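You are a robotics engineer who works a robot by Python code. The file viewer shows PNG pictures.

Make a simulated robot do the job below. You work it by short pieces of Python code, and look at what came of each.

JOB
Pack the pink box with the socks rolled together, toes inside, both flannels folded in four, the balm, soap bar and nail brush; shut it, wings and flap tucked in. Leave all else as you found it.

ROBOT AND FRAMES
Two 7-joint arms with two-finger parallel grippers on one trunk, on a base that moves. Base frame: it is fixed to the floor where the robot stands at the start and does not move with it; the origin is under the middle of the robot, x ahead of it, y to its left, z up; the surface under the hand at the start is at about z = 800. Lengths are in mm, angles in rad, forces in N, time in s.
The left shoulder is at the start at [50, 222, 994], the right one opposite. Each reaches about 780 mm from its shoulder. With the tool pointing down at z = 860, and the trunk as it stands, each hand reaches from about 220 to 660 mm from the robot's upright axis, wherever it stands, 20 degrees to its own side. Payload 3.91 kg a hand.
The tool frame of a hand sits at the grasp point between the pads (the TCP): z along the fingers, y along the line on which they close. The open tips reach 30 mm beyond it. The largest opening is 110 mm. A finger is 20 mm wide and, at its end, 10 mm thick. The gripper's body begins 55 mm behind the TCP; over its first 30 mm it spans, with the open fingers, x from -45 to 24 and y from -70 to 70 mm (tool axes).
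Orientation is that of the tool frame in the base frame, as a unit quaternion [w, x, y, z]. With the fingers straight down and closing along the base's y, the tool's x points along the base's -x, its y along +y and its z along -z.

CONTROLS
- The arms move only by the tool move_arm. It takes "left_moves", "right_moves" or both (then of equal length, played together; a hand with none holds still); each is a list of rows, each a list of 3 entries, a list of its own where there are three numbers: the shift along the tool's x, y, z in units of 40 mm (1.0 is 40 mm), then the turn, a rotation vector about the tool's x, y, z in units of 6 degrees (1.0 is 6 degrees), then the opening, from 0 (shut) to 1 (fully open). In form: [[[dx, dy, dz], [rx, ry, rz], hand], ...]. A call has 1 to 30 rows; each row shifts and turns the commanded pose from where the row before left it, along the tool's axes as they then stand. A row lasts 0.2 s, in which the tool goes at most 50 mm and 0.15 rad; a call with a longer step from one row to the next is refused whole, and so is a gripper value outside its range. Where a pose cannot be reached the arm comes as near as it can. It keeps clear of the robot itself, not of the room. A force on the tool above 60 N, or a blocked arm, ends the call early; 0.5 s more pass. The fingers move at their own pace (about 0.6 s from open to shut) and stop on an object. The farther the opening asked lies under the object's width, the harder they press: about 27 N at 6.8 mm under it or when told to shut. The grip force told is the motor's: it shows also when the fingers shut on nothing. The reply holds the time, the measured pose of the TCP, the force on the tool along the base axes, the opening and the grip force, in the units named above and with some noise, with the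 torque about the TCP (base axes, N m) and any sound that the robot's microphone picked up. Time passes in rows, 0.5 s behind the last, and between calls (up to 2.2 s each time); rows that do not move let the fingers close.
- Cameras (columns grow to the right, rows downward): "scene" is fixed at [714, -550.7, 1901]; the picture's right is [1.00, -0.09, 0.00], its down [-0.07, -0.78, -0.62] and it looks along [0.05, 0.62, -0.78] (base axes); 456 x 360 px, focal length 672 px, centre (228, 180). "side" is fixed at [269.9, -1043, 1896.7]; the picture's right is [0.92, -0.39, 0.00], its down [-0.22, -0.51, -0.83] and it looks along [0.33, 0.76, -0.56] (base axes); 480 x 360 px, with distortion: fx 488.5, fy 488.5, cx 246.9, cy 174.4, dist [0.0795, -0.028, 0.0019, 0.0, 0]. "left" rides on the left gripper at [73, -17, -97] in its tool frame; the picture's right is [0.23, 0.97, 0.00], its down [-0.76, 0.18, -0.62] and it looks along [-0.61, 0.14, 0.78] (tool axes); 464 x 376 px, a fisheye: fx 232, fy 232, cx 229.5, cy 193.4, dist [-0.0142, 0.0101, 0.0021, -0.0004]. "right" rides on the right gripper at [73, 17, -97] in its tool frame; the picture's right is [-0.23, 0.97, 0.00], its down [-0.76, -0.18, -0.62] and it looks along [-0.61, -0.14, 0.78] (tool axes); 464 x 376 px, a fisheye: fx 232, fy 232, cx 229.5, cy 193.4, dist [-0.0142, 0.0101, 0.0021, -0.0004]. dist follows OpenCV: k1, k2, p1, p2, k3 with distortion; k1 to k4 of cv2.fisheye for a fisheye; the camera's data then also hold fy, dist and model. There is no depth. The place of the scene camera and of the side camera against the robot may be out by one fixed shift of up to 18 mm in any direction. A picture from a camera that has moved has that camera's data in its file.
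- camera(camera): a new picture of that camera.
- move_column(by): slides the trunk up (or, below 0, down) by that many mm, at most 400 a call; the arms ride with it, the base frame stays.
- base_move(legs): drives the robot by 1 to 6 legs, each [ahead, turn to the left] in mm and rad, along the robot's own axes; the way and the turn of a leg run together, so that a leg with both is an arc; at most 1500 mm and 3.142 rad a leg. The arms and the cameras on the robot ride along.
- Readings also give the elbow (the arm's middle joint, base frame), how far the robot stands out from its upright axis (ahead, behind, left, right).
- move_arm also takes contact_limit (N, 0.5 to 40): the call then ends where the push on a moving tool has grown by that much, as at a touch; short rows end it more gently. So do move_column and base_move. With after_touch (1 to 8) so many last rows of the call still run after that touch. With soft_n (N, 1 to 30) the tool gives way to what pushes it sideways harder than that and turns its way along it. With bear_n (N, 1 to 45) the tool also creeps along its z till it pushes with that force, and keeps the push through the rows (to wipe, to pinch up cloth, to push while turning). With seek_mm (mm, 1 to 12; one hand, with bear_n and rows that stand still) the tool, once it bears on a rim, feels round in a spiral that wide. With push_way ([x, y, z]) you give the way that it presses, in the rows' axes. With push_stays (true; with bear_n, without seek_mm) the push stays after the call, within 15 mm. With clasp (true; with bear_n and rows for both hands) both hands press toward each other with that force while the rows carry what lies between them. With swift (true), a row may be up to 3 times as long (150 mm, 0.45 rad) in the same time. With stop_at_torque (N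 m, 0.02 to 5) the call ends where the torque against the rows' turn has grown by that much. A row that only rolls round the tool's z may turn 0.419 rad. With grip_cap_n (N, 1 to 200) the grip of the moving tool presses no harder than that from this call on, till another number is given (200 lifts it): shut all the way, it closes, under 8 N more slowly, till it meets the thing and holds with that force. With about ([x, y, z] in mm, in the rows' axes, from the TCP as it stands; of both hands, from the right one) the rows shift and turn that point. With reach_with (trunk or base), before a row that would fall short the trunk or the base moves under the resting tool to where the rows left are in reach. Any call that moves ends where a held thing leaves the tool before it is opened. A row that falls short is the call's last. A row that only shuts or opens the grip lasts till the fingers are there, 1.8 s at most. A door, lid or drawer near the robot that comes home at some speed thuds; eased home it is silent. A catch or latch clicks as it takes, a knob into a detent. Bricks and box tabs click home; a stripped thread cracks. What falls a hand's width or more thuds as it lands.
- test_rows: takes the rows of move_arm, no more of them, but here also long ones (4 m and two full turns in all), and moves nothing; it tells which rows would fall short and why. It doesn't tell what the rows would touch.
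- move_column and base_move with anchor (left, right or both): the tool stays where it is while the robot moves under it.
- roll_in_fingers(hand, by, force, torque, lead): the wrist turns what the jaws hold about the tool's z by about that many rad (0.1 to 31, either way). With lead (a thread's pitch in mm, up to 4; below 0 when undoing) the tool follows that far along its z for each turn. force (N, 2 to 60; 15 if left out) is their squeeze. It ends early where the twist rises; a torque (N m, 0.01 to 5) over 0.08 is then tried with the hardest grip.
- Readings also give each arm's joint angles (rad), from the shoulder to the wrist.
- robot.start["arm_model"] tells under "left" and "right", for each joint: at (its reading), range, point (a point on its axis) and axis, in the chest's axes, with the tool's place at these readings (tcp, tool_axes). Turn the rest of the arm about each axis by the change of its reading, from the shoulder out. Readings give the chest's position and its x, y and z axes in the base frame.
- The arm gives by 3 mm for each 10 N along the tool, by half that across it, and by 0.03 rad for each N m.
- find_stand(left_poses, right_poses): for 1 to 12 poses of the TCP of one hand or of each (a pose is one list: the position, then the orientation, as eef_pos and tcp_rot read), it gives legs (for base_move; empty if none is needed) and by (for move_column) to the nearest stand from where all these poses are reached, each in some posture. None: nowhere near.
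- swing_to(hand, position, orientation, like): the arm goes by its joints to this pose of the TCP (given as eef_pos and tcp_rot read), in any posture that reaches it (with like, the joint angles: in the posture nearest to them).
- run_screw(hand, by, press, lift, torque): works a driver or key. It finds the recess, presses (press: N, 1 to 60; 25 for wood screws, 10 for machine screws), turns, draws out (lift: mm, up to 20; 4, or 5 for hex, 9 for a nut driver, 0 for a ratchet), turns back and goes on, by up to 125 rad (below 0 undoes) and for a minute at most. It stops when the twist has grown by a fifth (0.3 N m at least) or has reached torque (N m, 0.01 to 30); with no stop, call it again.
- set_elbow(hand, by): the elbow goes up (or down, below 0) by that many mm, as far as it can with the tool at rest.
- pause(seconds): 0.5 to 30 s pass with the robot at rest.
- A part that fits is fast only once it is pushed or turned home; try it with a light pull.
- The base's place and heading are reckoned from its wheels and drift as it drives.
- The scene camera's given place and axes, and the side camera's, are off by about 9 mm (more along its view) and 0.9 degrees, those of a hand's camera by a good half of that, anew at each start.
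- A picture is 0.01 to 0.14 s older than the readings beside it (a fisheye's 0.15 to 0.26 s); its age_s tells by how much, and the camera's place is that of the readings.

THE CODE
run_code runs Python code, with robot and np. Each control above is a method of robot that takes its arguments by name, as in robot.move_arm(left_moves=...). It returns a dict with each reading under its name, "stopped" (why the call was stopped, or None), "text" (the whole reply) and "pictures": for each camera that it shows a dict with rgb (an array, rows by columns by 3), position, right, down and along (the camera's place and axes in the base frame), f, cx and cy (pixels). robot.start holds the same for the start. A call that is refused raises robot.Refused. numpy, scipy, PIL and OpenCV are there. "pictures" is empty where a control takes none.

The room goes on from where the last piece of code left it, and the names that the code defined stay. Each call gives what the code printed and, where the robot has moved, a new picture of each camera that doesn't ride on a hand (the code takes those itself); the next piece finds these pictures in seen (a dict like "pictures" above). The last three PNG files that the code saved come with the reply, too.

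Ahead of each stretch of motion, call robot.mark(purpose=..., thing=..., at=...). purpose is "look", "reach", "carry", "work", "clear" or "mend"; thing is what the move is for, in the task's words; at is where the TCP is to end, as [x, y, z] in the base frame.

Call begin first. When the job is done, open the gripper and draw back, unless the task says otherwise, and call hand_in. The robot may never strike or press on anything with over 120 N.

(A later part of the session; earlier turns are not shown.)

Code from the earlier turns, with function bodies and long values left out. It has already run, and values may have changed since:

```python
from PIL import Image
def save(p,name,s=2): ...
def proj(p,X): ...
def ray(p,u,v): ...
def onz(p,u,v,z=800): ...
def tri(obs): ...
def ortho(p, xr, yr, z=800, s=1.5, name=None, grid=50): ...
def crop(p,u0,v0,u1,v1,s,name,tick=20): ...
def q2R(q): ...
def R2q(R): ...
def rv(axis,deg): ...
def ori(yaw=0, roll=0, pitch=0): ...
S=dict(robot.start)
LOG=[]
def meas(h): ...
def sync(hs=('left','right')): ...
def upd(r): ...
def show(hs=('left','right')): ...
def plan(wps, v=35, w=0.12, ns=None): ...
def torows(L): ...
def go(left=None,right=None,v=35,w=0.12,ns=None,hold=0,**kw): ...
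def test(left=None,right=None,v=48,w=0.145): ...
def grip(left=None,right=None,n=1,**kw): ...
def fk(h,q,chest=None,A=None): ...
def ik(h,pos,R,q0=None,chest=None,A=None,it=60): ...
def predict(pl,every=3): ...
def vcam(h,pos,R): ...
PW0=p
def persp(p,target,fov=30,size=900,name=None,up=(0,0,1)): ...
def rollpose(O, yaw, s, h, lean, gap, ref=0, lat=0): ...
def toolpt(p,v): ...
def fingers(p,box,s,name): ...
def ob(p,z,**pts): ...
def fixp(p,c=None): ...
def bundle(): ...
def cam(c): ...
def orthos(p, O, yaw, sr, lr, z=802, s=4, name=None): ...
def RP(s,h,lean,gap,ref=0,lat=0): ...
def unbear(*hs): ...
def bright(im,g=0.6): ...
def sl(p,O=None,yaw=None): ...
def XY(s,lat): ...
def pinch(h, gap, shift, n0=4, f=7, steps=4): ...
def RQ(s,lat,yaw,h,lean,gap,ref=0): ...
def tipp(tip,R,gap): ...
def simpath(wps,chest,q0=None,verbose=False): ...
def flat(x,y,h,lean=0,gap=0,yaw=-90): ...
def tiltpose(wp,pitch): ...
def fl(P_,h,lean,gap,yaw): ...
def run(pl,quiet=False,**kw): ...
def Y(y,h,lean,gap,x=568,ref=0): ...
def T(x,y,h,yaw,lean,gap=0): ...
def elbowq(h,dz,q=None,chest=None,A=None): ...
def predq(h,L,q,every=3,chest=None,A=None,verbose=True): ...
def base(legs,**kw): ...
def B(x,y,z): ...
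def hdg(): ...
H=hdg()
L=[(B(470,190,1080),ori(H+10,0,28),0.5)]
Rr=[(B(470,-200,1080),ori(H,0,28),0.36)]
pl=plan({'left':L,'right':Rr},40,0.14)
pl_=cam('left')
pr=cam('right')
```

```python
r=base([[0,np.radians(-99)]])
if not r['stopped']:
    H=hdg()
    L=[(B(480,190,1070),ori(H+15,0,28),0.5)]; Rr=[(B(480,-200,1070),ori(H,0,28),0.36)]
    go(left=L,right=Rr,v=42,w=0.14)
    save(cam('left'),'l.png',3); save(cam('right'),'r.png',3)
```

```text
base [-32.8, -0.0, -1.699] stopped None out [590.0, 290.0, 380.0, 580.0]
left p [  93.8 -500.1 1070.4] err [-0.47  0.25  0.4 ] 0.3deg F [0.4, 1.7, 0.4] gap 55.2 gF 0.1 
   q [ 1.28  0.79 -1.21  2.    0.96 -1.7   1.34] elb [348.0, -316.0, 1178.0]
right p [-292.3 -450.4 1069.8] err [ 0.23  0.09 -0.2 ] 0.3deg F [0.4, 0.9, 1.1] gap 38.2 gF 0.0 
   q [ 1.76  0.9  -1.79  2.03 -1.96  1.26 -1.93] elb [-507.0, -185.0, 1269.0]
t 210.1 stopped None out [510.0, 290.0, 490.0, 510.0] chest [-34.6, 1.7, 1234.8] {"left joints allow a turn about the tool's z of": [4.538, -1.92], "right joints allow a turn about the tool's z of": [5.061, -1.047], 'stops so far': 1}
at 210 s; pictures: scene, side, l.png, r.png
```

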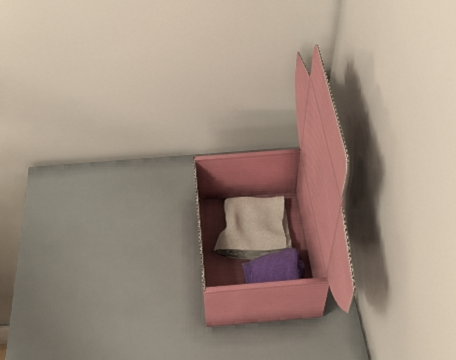

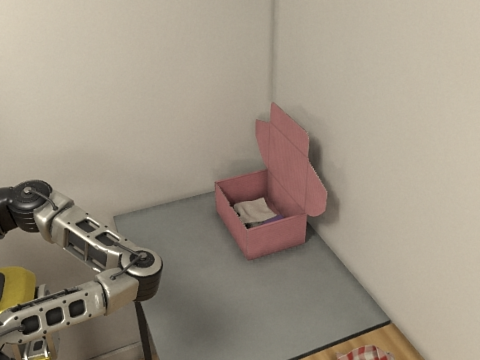

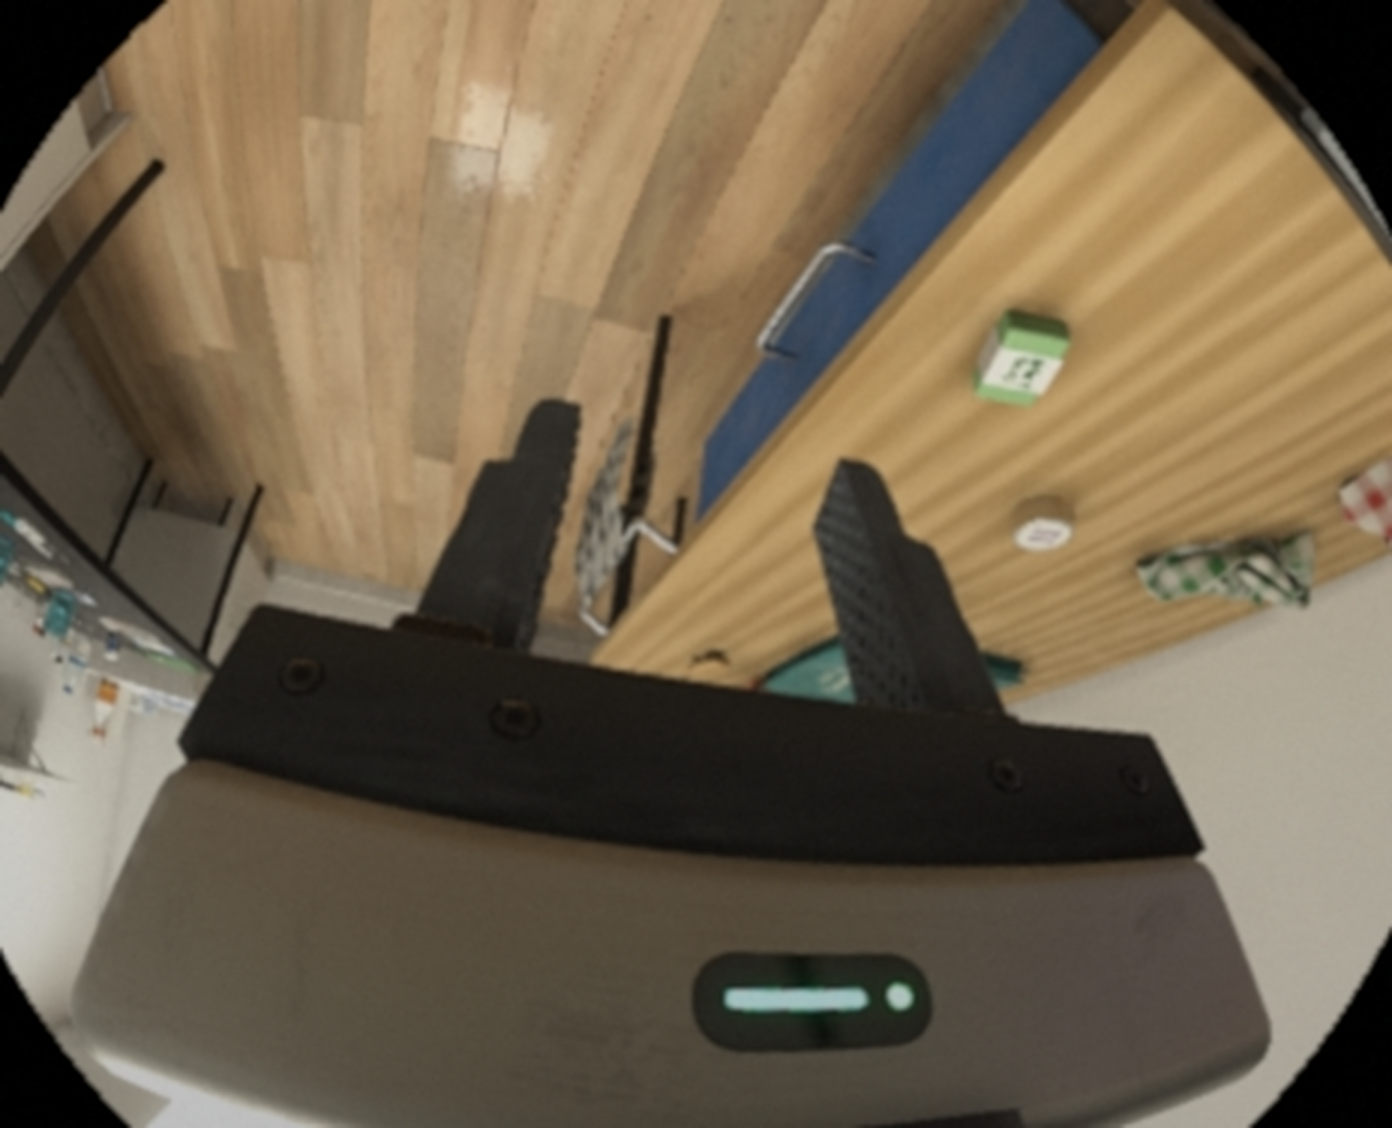

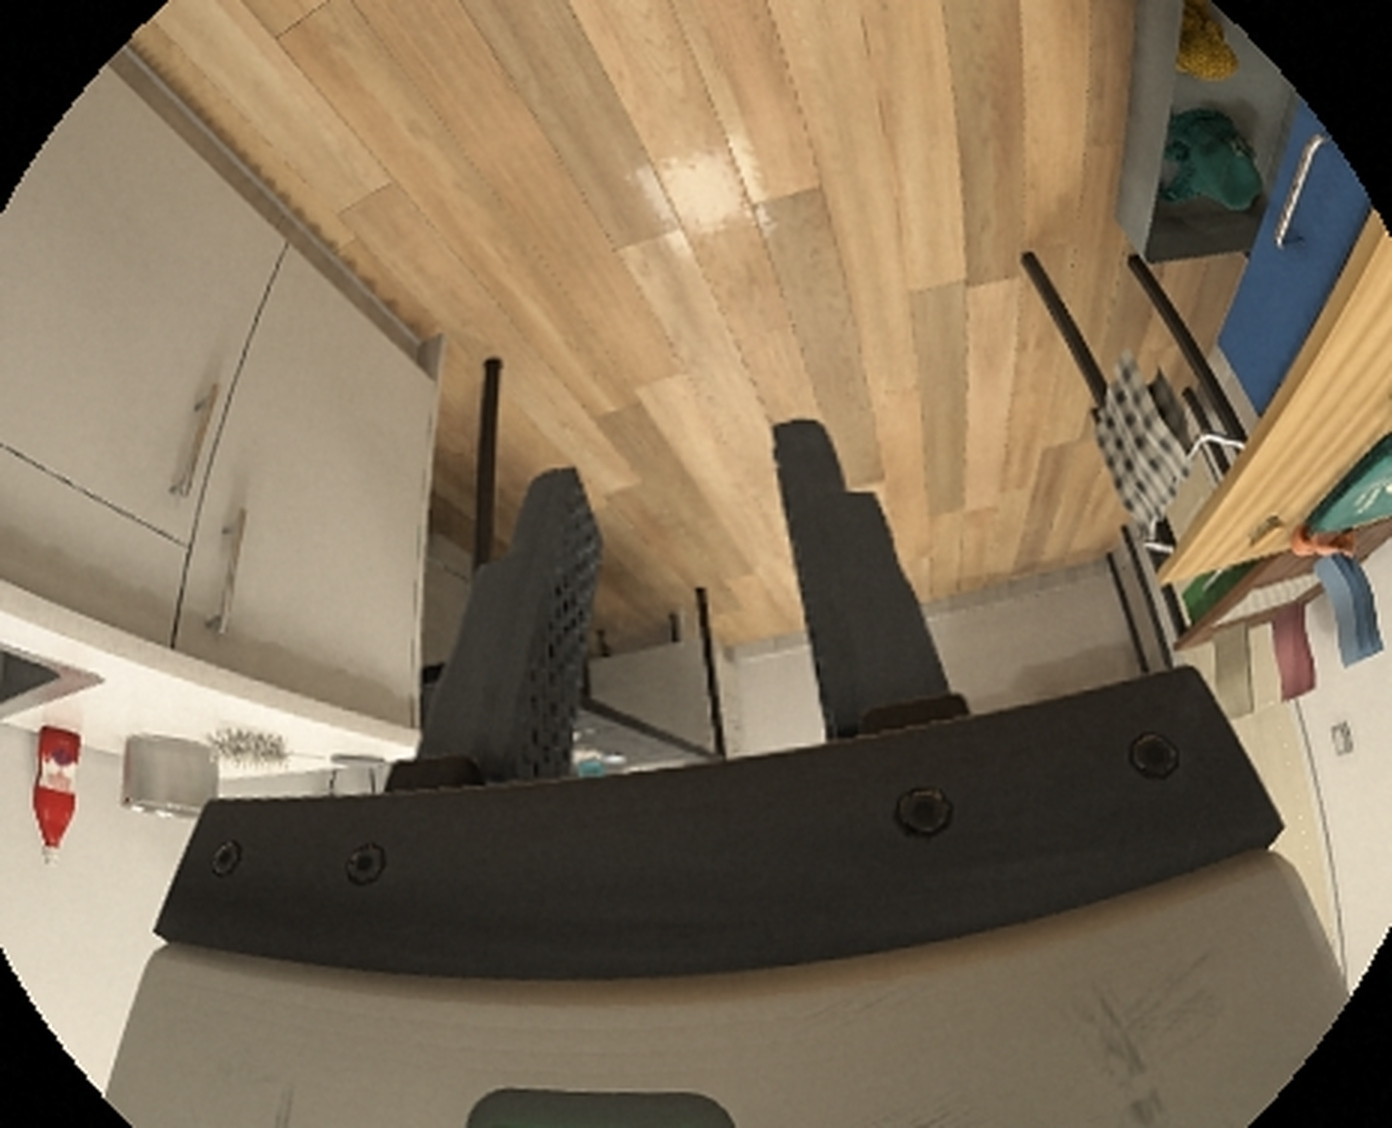

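```python
PL1=cam('left'); PR1=cam('right')
persp(PR1,(400,-1600,750),fov=45,size=1100,name='a.png')
persp(PR1,(450,-900,200),fov=50,size=900,name='b.png')
persp(PL1,(300,-1300,700),fov=60,size=1000,name='c.png')
for n,uv,z in [('leg',(1027,255),0),('leg2',(1133,258),0),('crate',(1115,220),0),('tleg',(492,362),0),('cab',(440,338),0)]: print(n,onz(PR1,uv[0]/3,uv[1]/3,z).round())
print(tri([(PR1,1200/3,438/3),(PL1,637/3,523/3)]),tri([(PR1,1148/3,545/3),(PL1,585/3,615/3)]),tri([(PR1,1125/3,352/3),(PL1,628/3,420/3)]))
```

```text
leg [  276. -1495.     0.]
leg2 [  577. -1569.     0.]
crate [  504. -1432.     0.]
tleg [ -970. -1342.     0.]
cab [-1028. -1211.     0.]
(array([  198.13, -1098.09,   746.66]), [0.6, 0.6]) (array([  195.67, -1394.53,   763.89]), [1.1, 1.1]) (array([  173.35, -1136.79,   573.62]), [2.6, 2.6])
at 210 s; pictures: a.png, b.png, c.png
```

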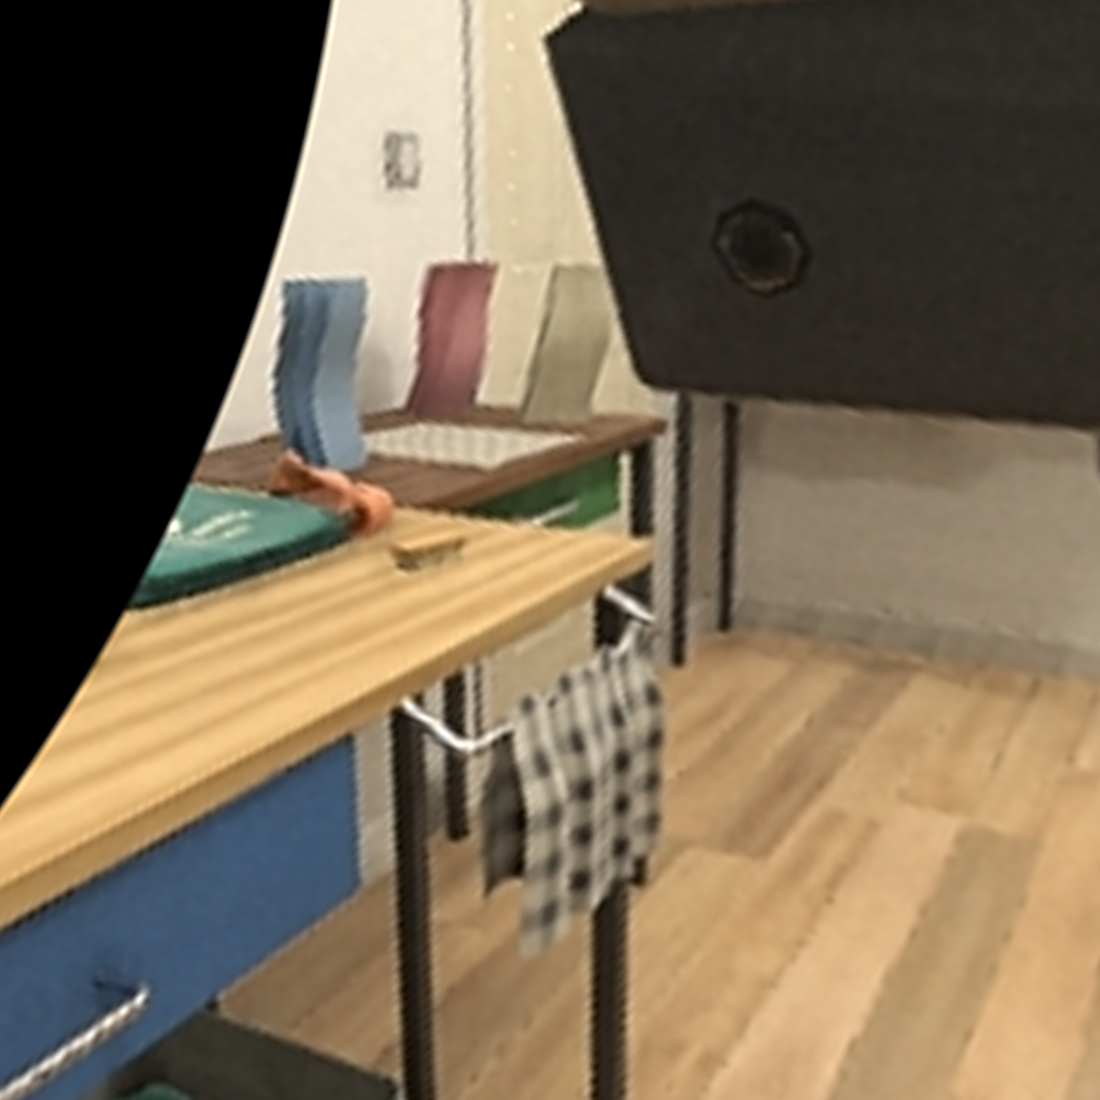

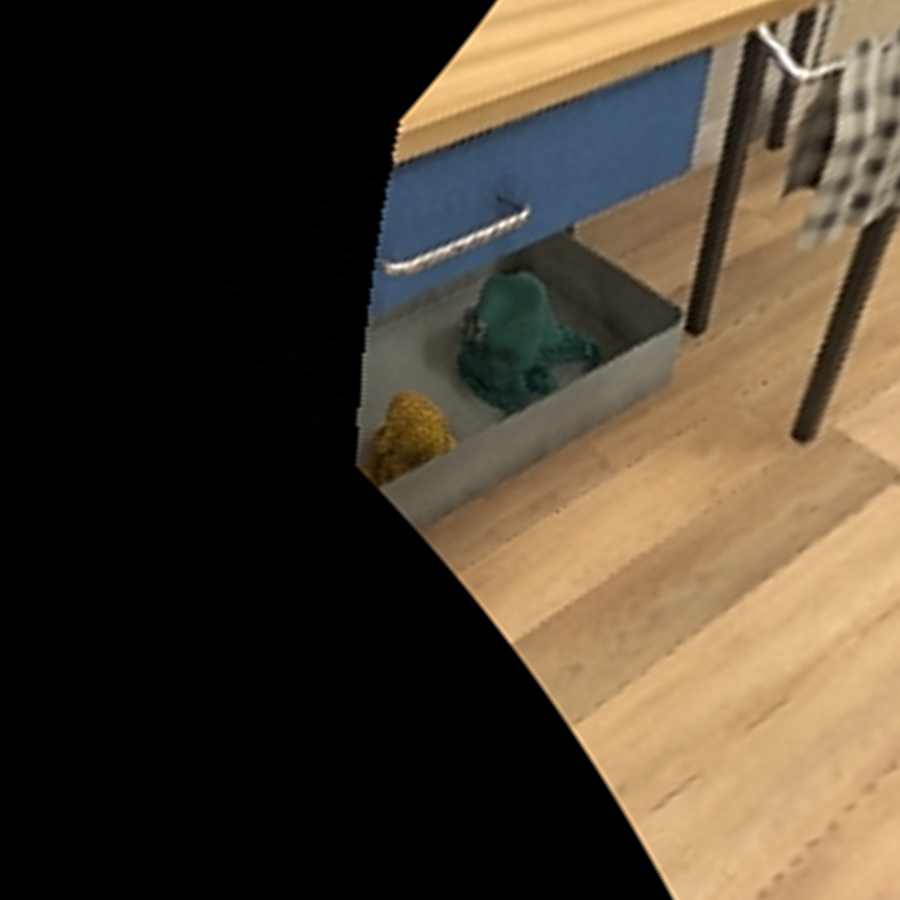

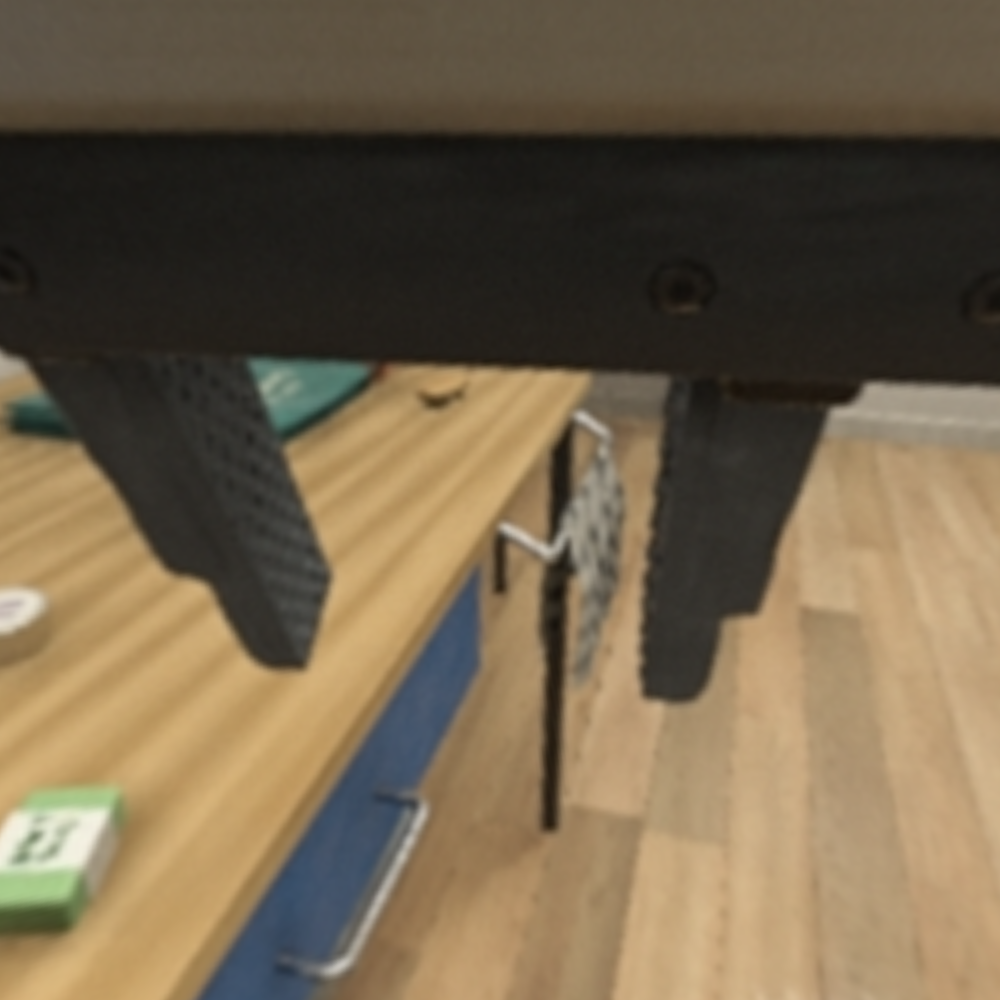

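```python
def pp(p,target,fov,size,u,v,up=(0,0,1)):
    # pixel of a persp() picture -> pixel of the source
    a=np.array(target,float)-p['position']; a/=np.linalg.norm(a); r=np.cross(a,up); r/=np.linalg.norm(r); d=np.cross(a,r)
    f=size/2/np.tan(np.radians(fov/2)); X=p['position']+1000*(a+(u-size/2)/f*r+(v-size/2)/f*d)
    uv=proj(p,X[None])[0]; return (p,uv[0],uv[1])
A=lambda u,v:pp(PW0,(300,-1700,700),60,1100,u,v)
Bq=lambda u,v:pp(pr,(300,-1700,500),60,1000,u,v)
C=lambda u,v:pp(PR1,(400,-1600,750),45,1100,u,v)
print('peak',tri([A(360,483),Bq(250,320),C(290,458)]))
print('near end',tri([A(428,520),Bq(327,360),C(375,510)]))
print('brush',tri([A(510,537),Bq(398,378),C(430,543)]))
print('brush near',tri([A(505,545),Bq(388,386),C(405,550)]),'far',tri([A(515,530),Bq(410,370),C(455,538)]))
print('blue',tri([Bq(190,163),C(325,280)]))
print('corner',onz(*C(650,540),800))
print(robot.start['chest position'],robot.start['stands out'])
```

```text
peak (array([  553.46, -1345.56,   887.38]), [7.3, 9.1, 6.3])
near end (array([  479.7 , -1380.26,   833.95]), [6.2, 7.6, 3.8])
brush (array([  386.05, -1333.51,   824.79]), [5.9, 7.5, 5.3])
brush near (array([  392.86, -1303.46,   824.45]), [5.5, 6.9, 5.2]) far (array([  377.95, -1364.51,   824.28]), [5.5, 6.9, 5.7])
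blue (array([  733.29, -1654.97,  1031.46]), [0.4, 0.4])
corner [  242.15 -1511.03   800.  ]
[-0.0, -0.0, 994.2] [620.0, 290.0, 390.0, 410.0]
at 210 s; pictures: none, as the robot has not moved
```

```python
robot.mark(purpose='reach',thing='second flannel and nail brush',at=[500,-1400,900])
r=base([[1270,np.radians(5.5)],[70,np.radians(102)]])
show()
PL2=cam('left'); PR2=cam('right'); save(PL2,'l.png',3); save(PR2,'r.png',3)
```

```text
base [-100.1, -1293.8, 0.168] stopped None out [510.0, 290.0, 490.0, 510.0]
left p [  341.8 -1026.4  1069.8] err [0. 0. 0.] 0.0deg F [-2.5, 0.5, 1.0] gap 55.2 gF 0.1 
   q [ 1.28  0.79 -1.21  2.    0.95 -1.7   1.34] elb [92.0, -838.0, 1177.0]
right p [  407.9 -1410.5  1069.7] err [0. 0. 0.] 0.0deg F [-0.9, 1.2, 0.9] gap 38.2 gF 0.0 
   q [ 1.76  0.91 -1.79  2.03 -1.95  1.25 -1.94] elb [217.0, -1694.0, 1269.0]
t 220.8 stopped None out [510.0, 290.0, 490.0, 510.0] chest [-100.3, -1296.5, 1234.8] {'stops so far': 1}
at 221 s; pictures: scene, side, l.png, r.png
```

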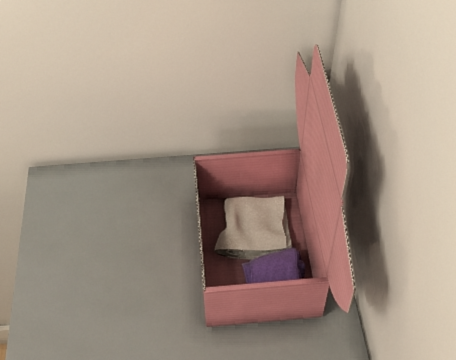

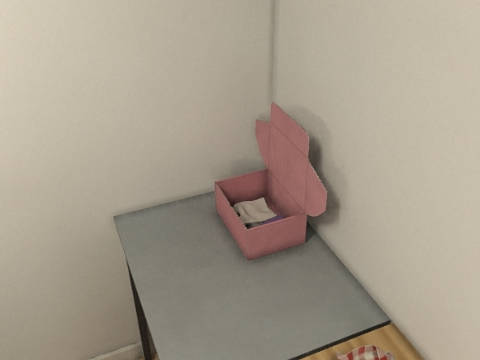

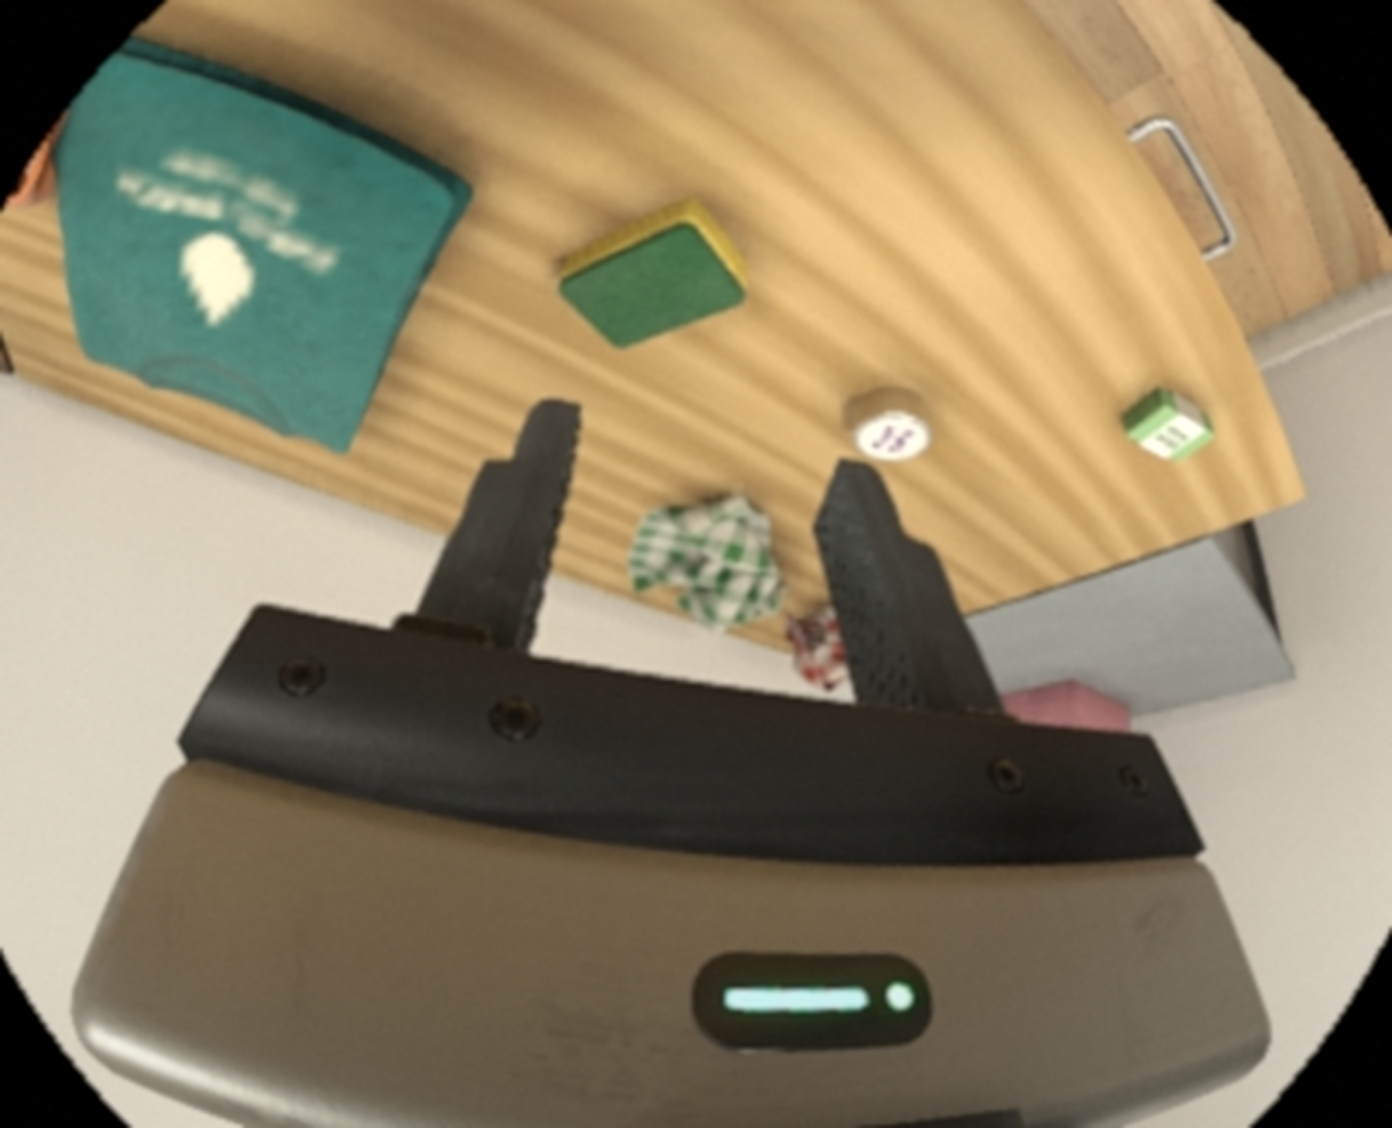

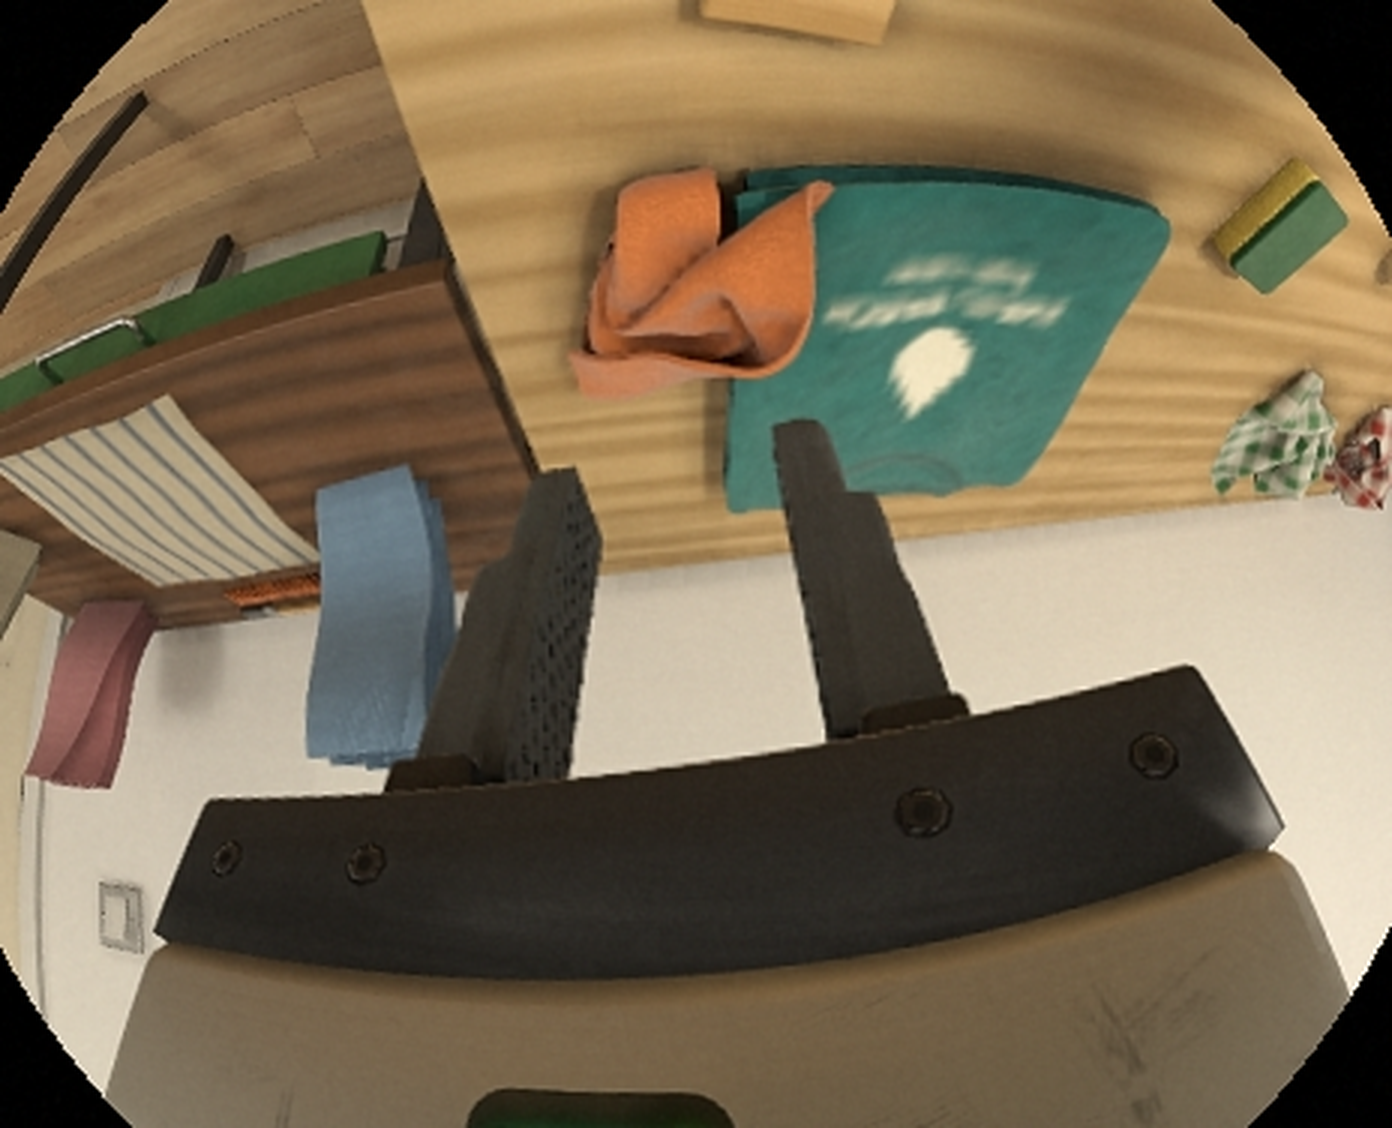

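```python
crop(PR2,180,45,295,145,9,'a.png',tick=10)
ortho(PR2,(330,720),(-1560,-1200),z=835,s=2.5,name='b.png',grid=20)
print(PR2['position'],PL2['position'])
for n,uv in [('balm',(892,437)),('soap',(1168,436)),('sponge',(655,285))]: print(n,onz(PL2,uv[0]/3,uv[1]/3,828).round())
print('corner',onz(PL2,1305/3,497/3,800),onz(PL2,1292/3,677/3,800))
```

```text
[  299.09 -1409.41  1119.9 ] [  249.87 -1090.05  1125.42]
balm [ 496. -767.  828.]
soap [ 331. -632.  828.]
sponge [ 493. -972.  828.]
corner [ 243.38 -392.    800.  ] [355.13 348.33 800.  ]
at 221 s; pictures: a.png, b.png
```

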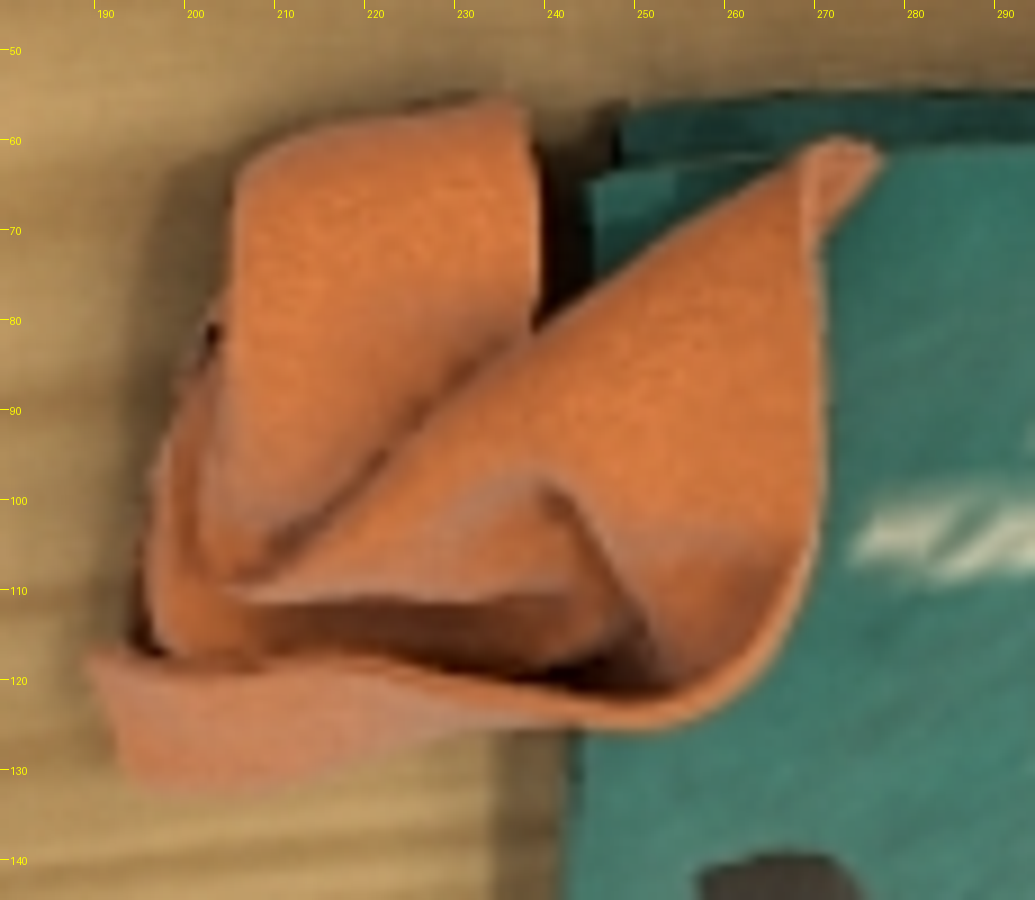

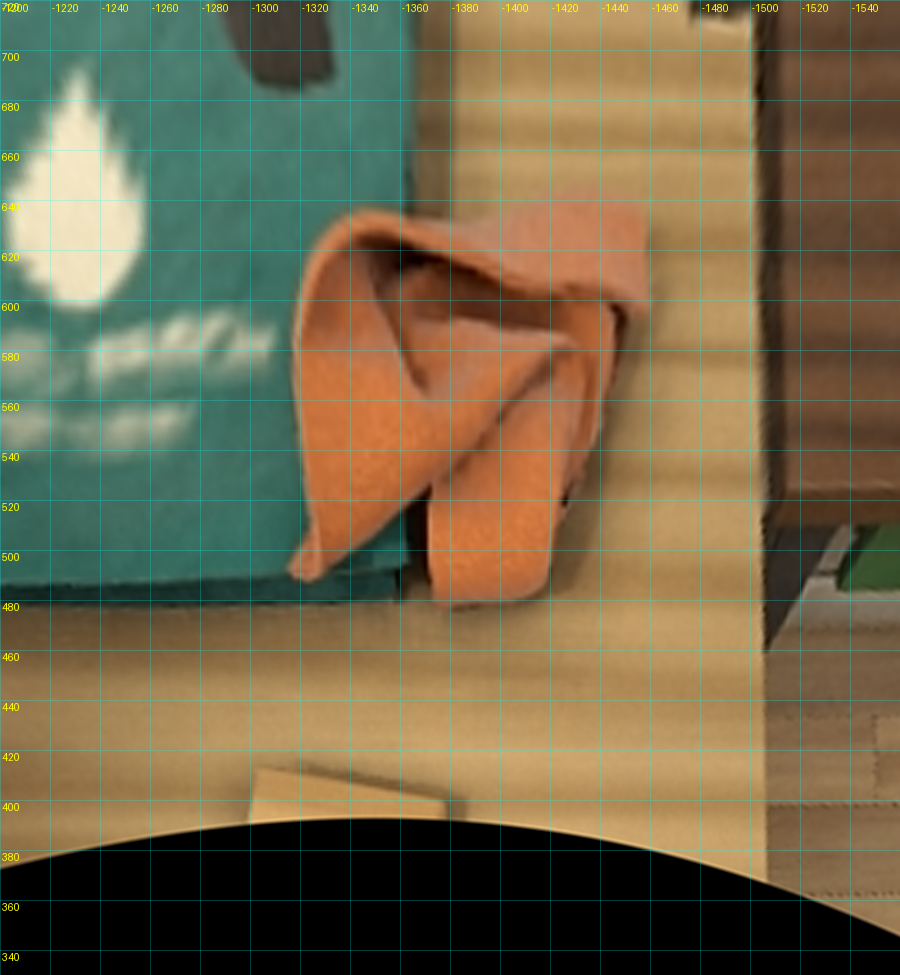

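```python
r=robot.move_column(by=-95); upd(r); sync()
L=[tipp((375,-1185,935),ori(-99),55)]; Rr=[tipp((520,-1405,950),ori(12,0,12),42)]
pl=plan({'left':L,'right':Rr},40,0.145); predict(pl,5)
run(pl)
PL3=cam('left'); PR3=cam('right'); save(PL3,'l.png',3); save(PR3,'r.png',3)
```

```text
left 0 q [ 1.28  0.79 -1.21  2.01  0.95 -1.7   1.34] e 0.000 elb [  92. -838. 1082.] wr [  261. -1064.  1143.]
left 5 q [ 1.34  0.7  -1.26  1.91  1.12 -1.6   0.7 ] e 0.000 elb [ 114. -855. 1092.] wr [  283. -1082.  1149.]
left 10 q [ 1.41  0.54 -1.31  1.71  1.31 -1.6   0.03] e 0.000 elb [ 148. -891. 1102.] wr [  323. -1115.  1154.]
left 15 q [ 1.47  0.3  -1.38  1.44  1.44 -1.69 -0.65] e 0.000 elb [ 185. -951. 1115.] wr [  367. -1171.  1156.]
left 16 q [ 1.48  0.25 -1.39  1.38  1.45 -1.71 -0.79] e 0.000 elb [ 191. -966. 1118.] wr [  375. -1185.  1155.]
right 0 q [ 1.76  0.91 -1.79  2.03 -1.96  1.25 -1.94] e 0.000 elb [  216. -1694.  1174.] wr [  319. -1426.  1143.]
right 5 q [ 1.76  0.83 -1.77  1.82 -1.81  1.25 -2.11] e 0.001 elb [  230. -1676.  1176.] wr [  367. -1423.  1152.]
right 10 q [ 1.74  0.74 -1.76  1.59 -1.68  1.28 -2.29] e 0.001 elb [  245. -1651.  1177.] wr [  416. -1419.  1159.]
right 15 q [ 1.72  0.62 -1.74  1.31 -1.57  1.34 -2.48] e 0.001 elb [  261. -1619.  1175.] wr [  465. -1415.  1164.]
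right 16 q [ 1.71  0.59 -1.73  1.25 -1.55  1.36 -2.52] e 0.000 elb [  264. -1611.  1174.] wr [  475. -1415.  1165.]
left p [  374.5 -1184.7   964.2] err [-0.5  0.3 -0.8] 0.2deg F [-0.7, 1.0, 1.9] gap 55.2 gF 0.0 
   q [ 1.47  0.25 -1.37  1.38  1.44 -1.73 -0.79] elb [191.0, -966.0, 1113.0]
right p [  513.8 -1405.9   977.9] err [-0.1   0.4  -1.44] 0.3deg F [-0.4, 0.9, -0.3] gap 41.2 gF 0.1 
   q [ 1.7   0.59 -1.72  1.25 -1.57  1.37 -2.51] elb [264.0, -1611.0, 1171.0]
t 226.2 stopped None out [620.0, 290.0, 340.0, 440.0] chest [-100.1, -1296.3, 1139.6] {"left joints allow a turn about the tool's z of": [2.094, -3.84], "right joints allow a turn about the tool's z of": [5.411, -0.349], 'stops so far': 1}
at 226 s; pictures: scene, side, l.png, r.png
```

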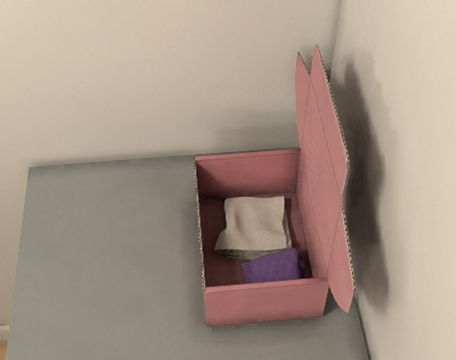

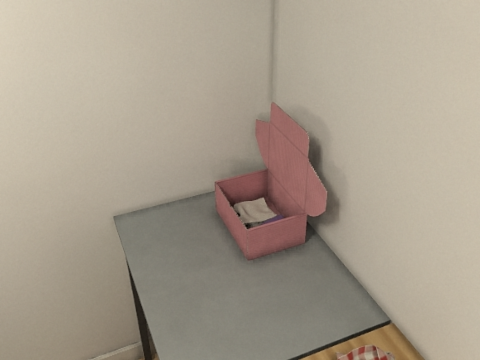

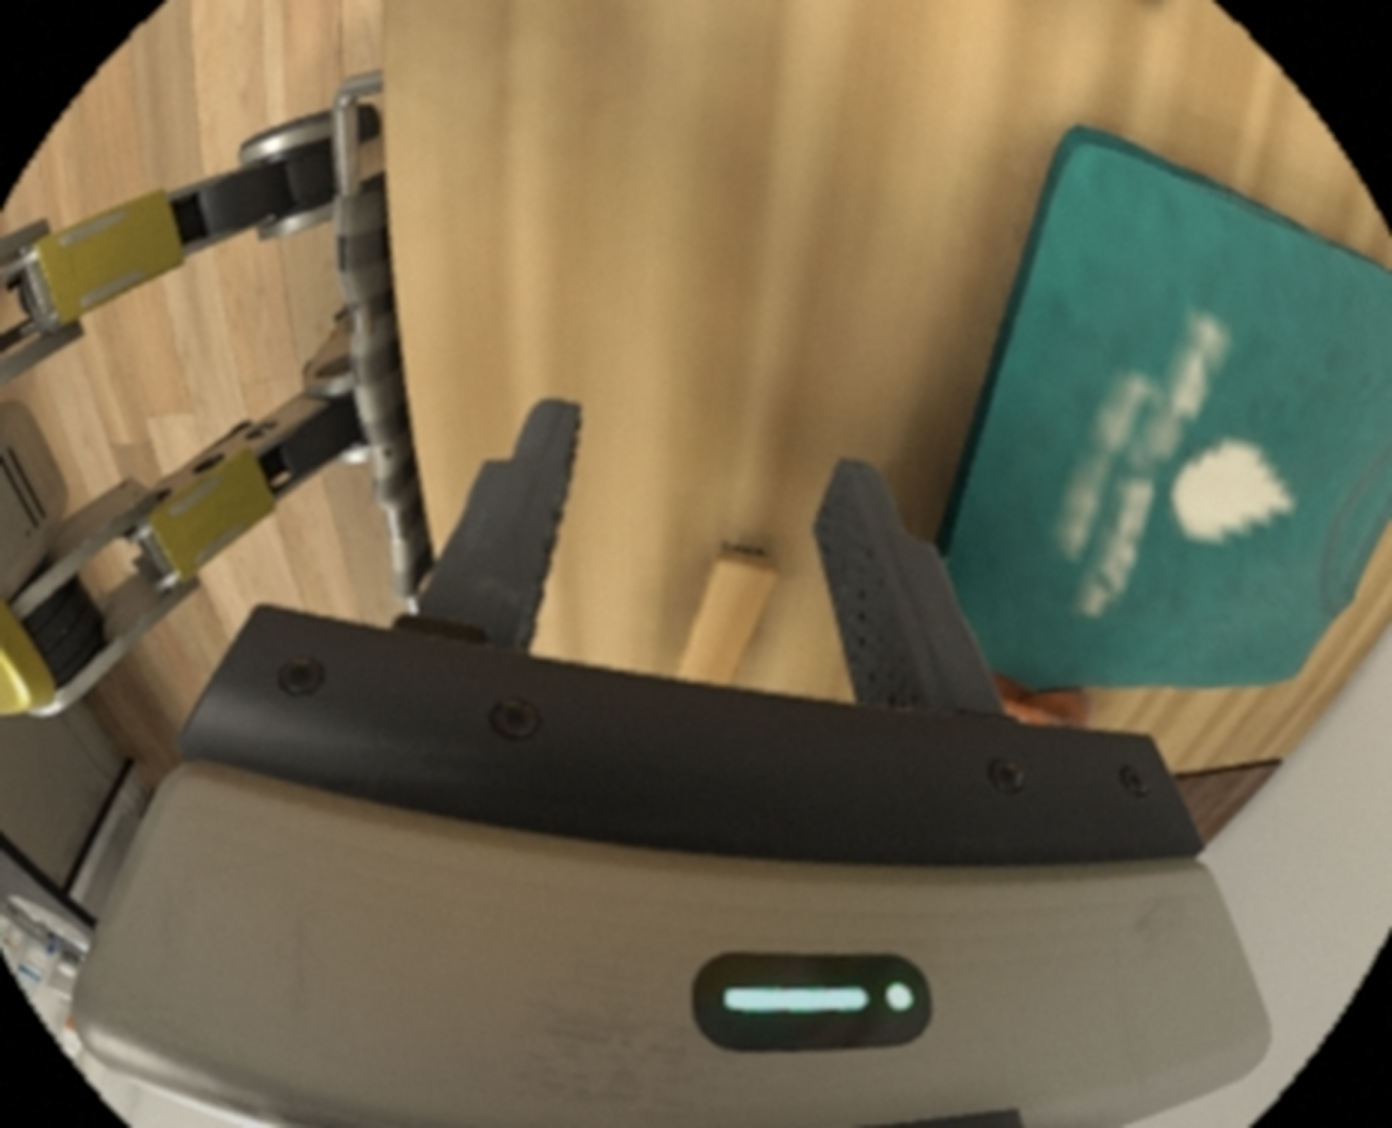

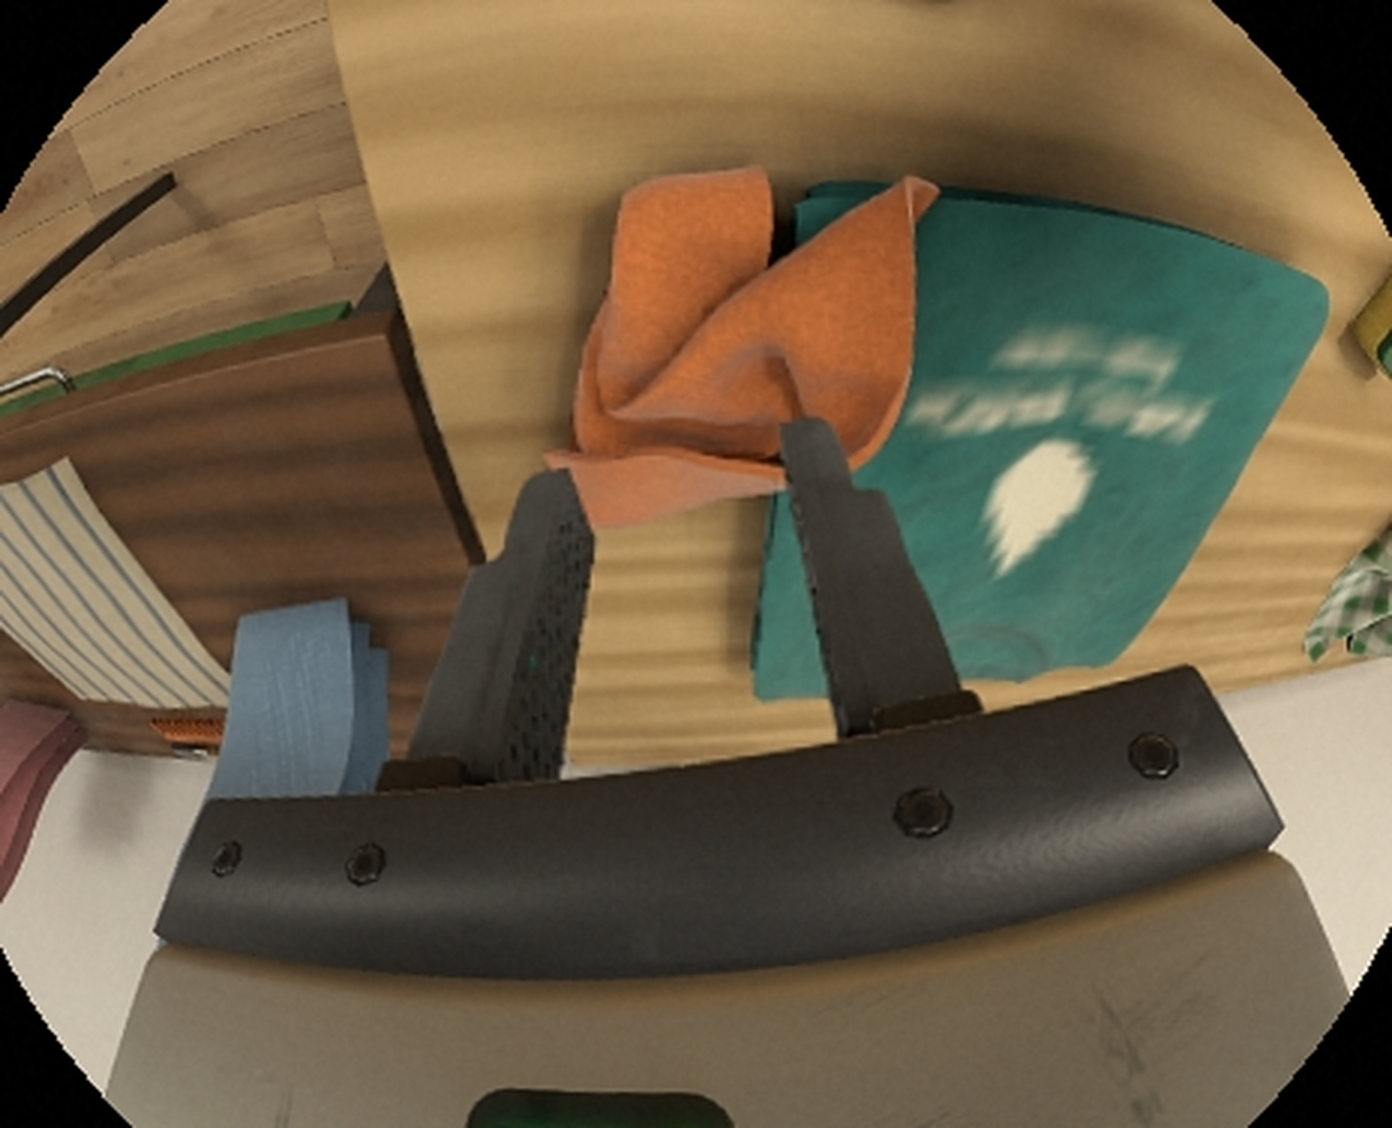

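```python
crop(PR3,175,45,325,185,7,'a.png',tick=10)
a=crop(PR3,280,50,320,90,14,None,tick=5); b=crop(PR2,252,52,282,82,19,None,tick=5); c=crop(PL3,320,210,375,250,10,None,tick=5)
im=Image.new('RGB',(a.width+b.width+c.width,570)); im.paste(a,(0,0)); im.paste(b,(a.width,0)); im.paste(c,(a.width+b.width,0)); im.save('b.png')
crop(PL2,0,25,60,85,12,'c.png',tick=5)
```

```text
at 226 s; pictures: a.png, b.png, c.png
```

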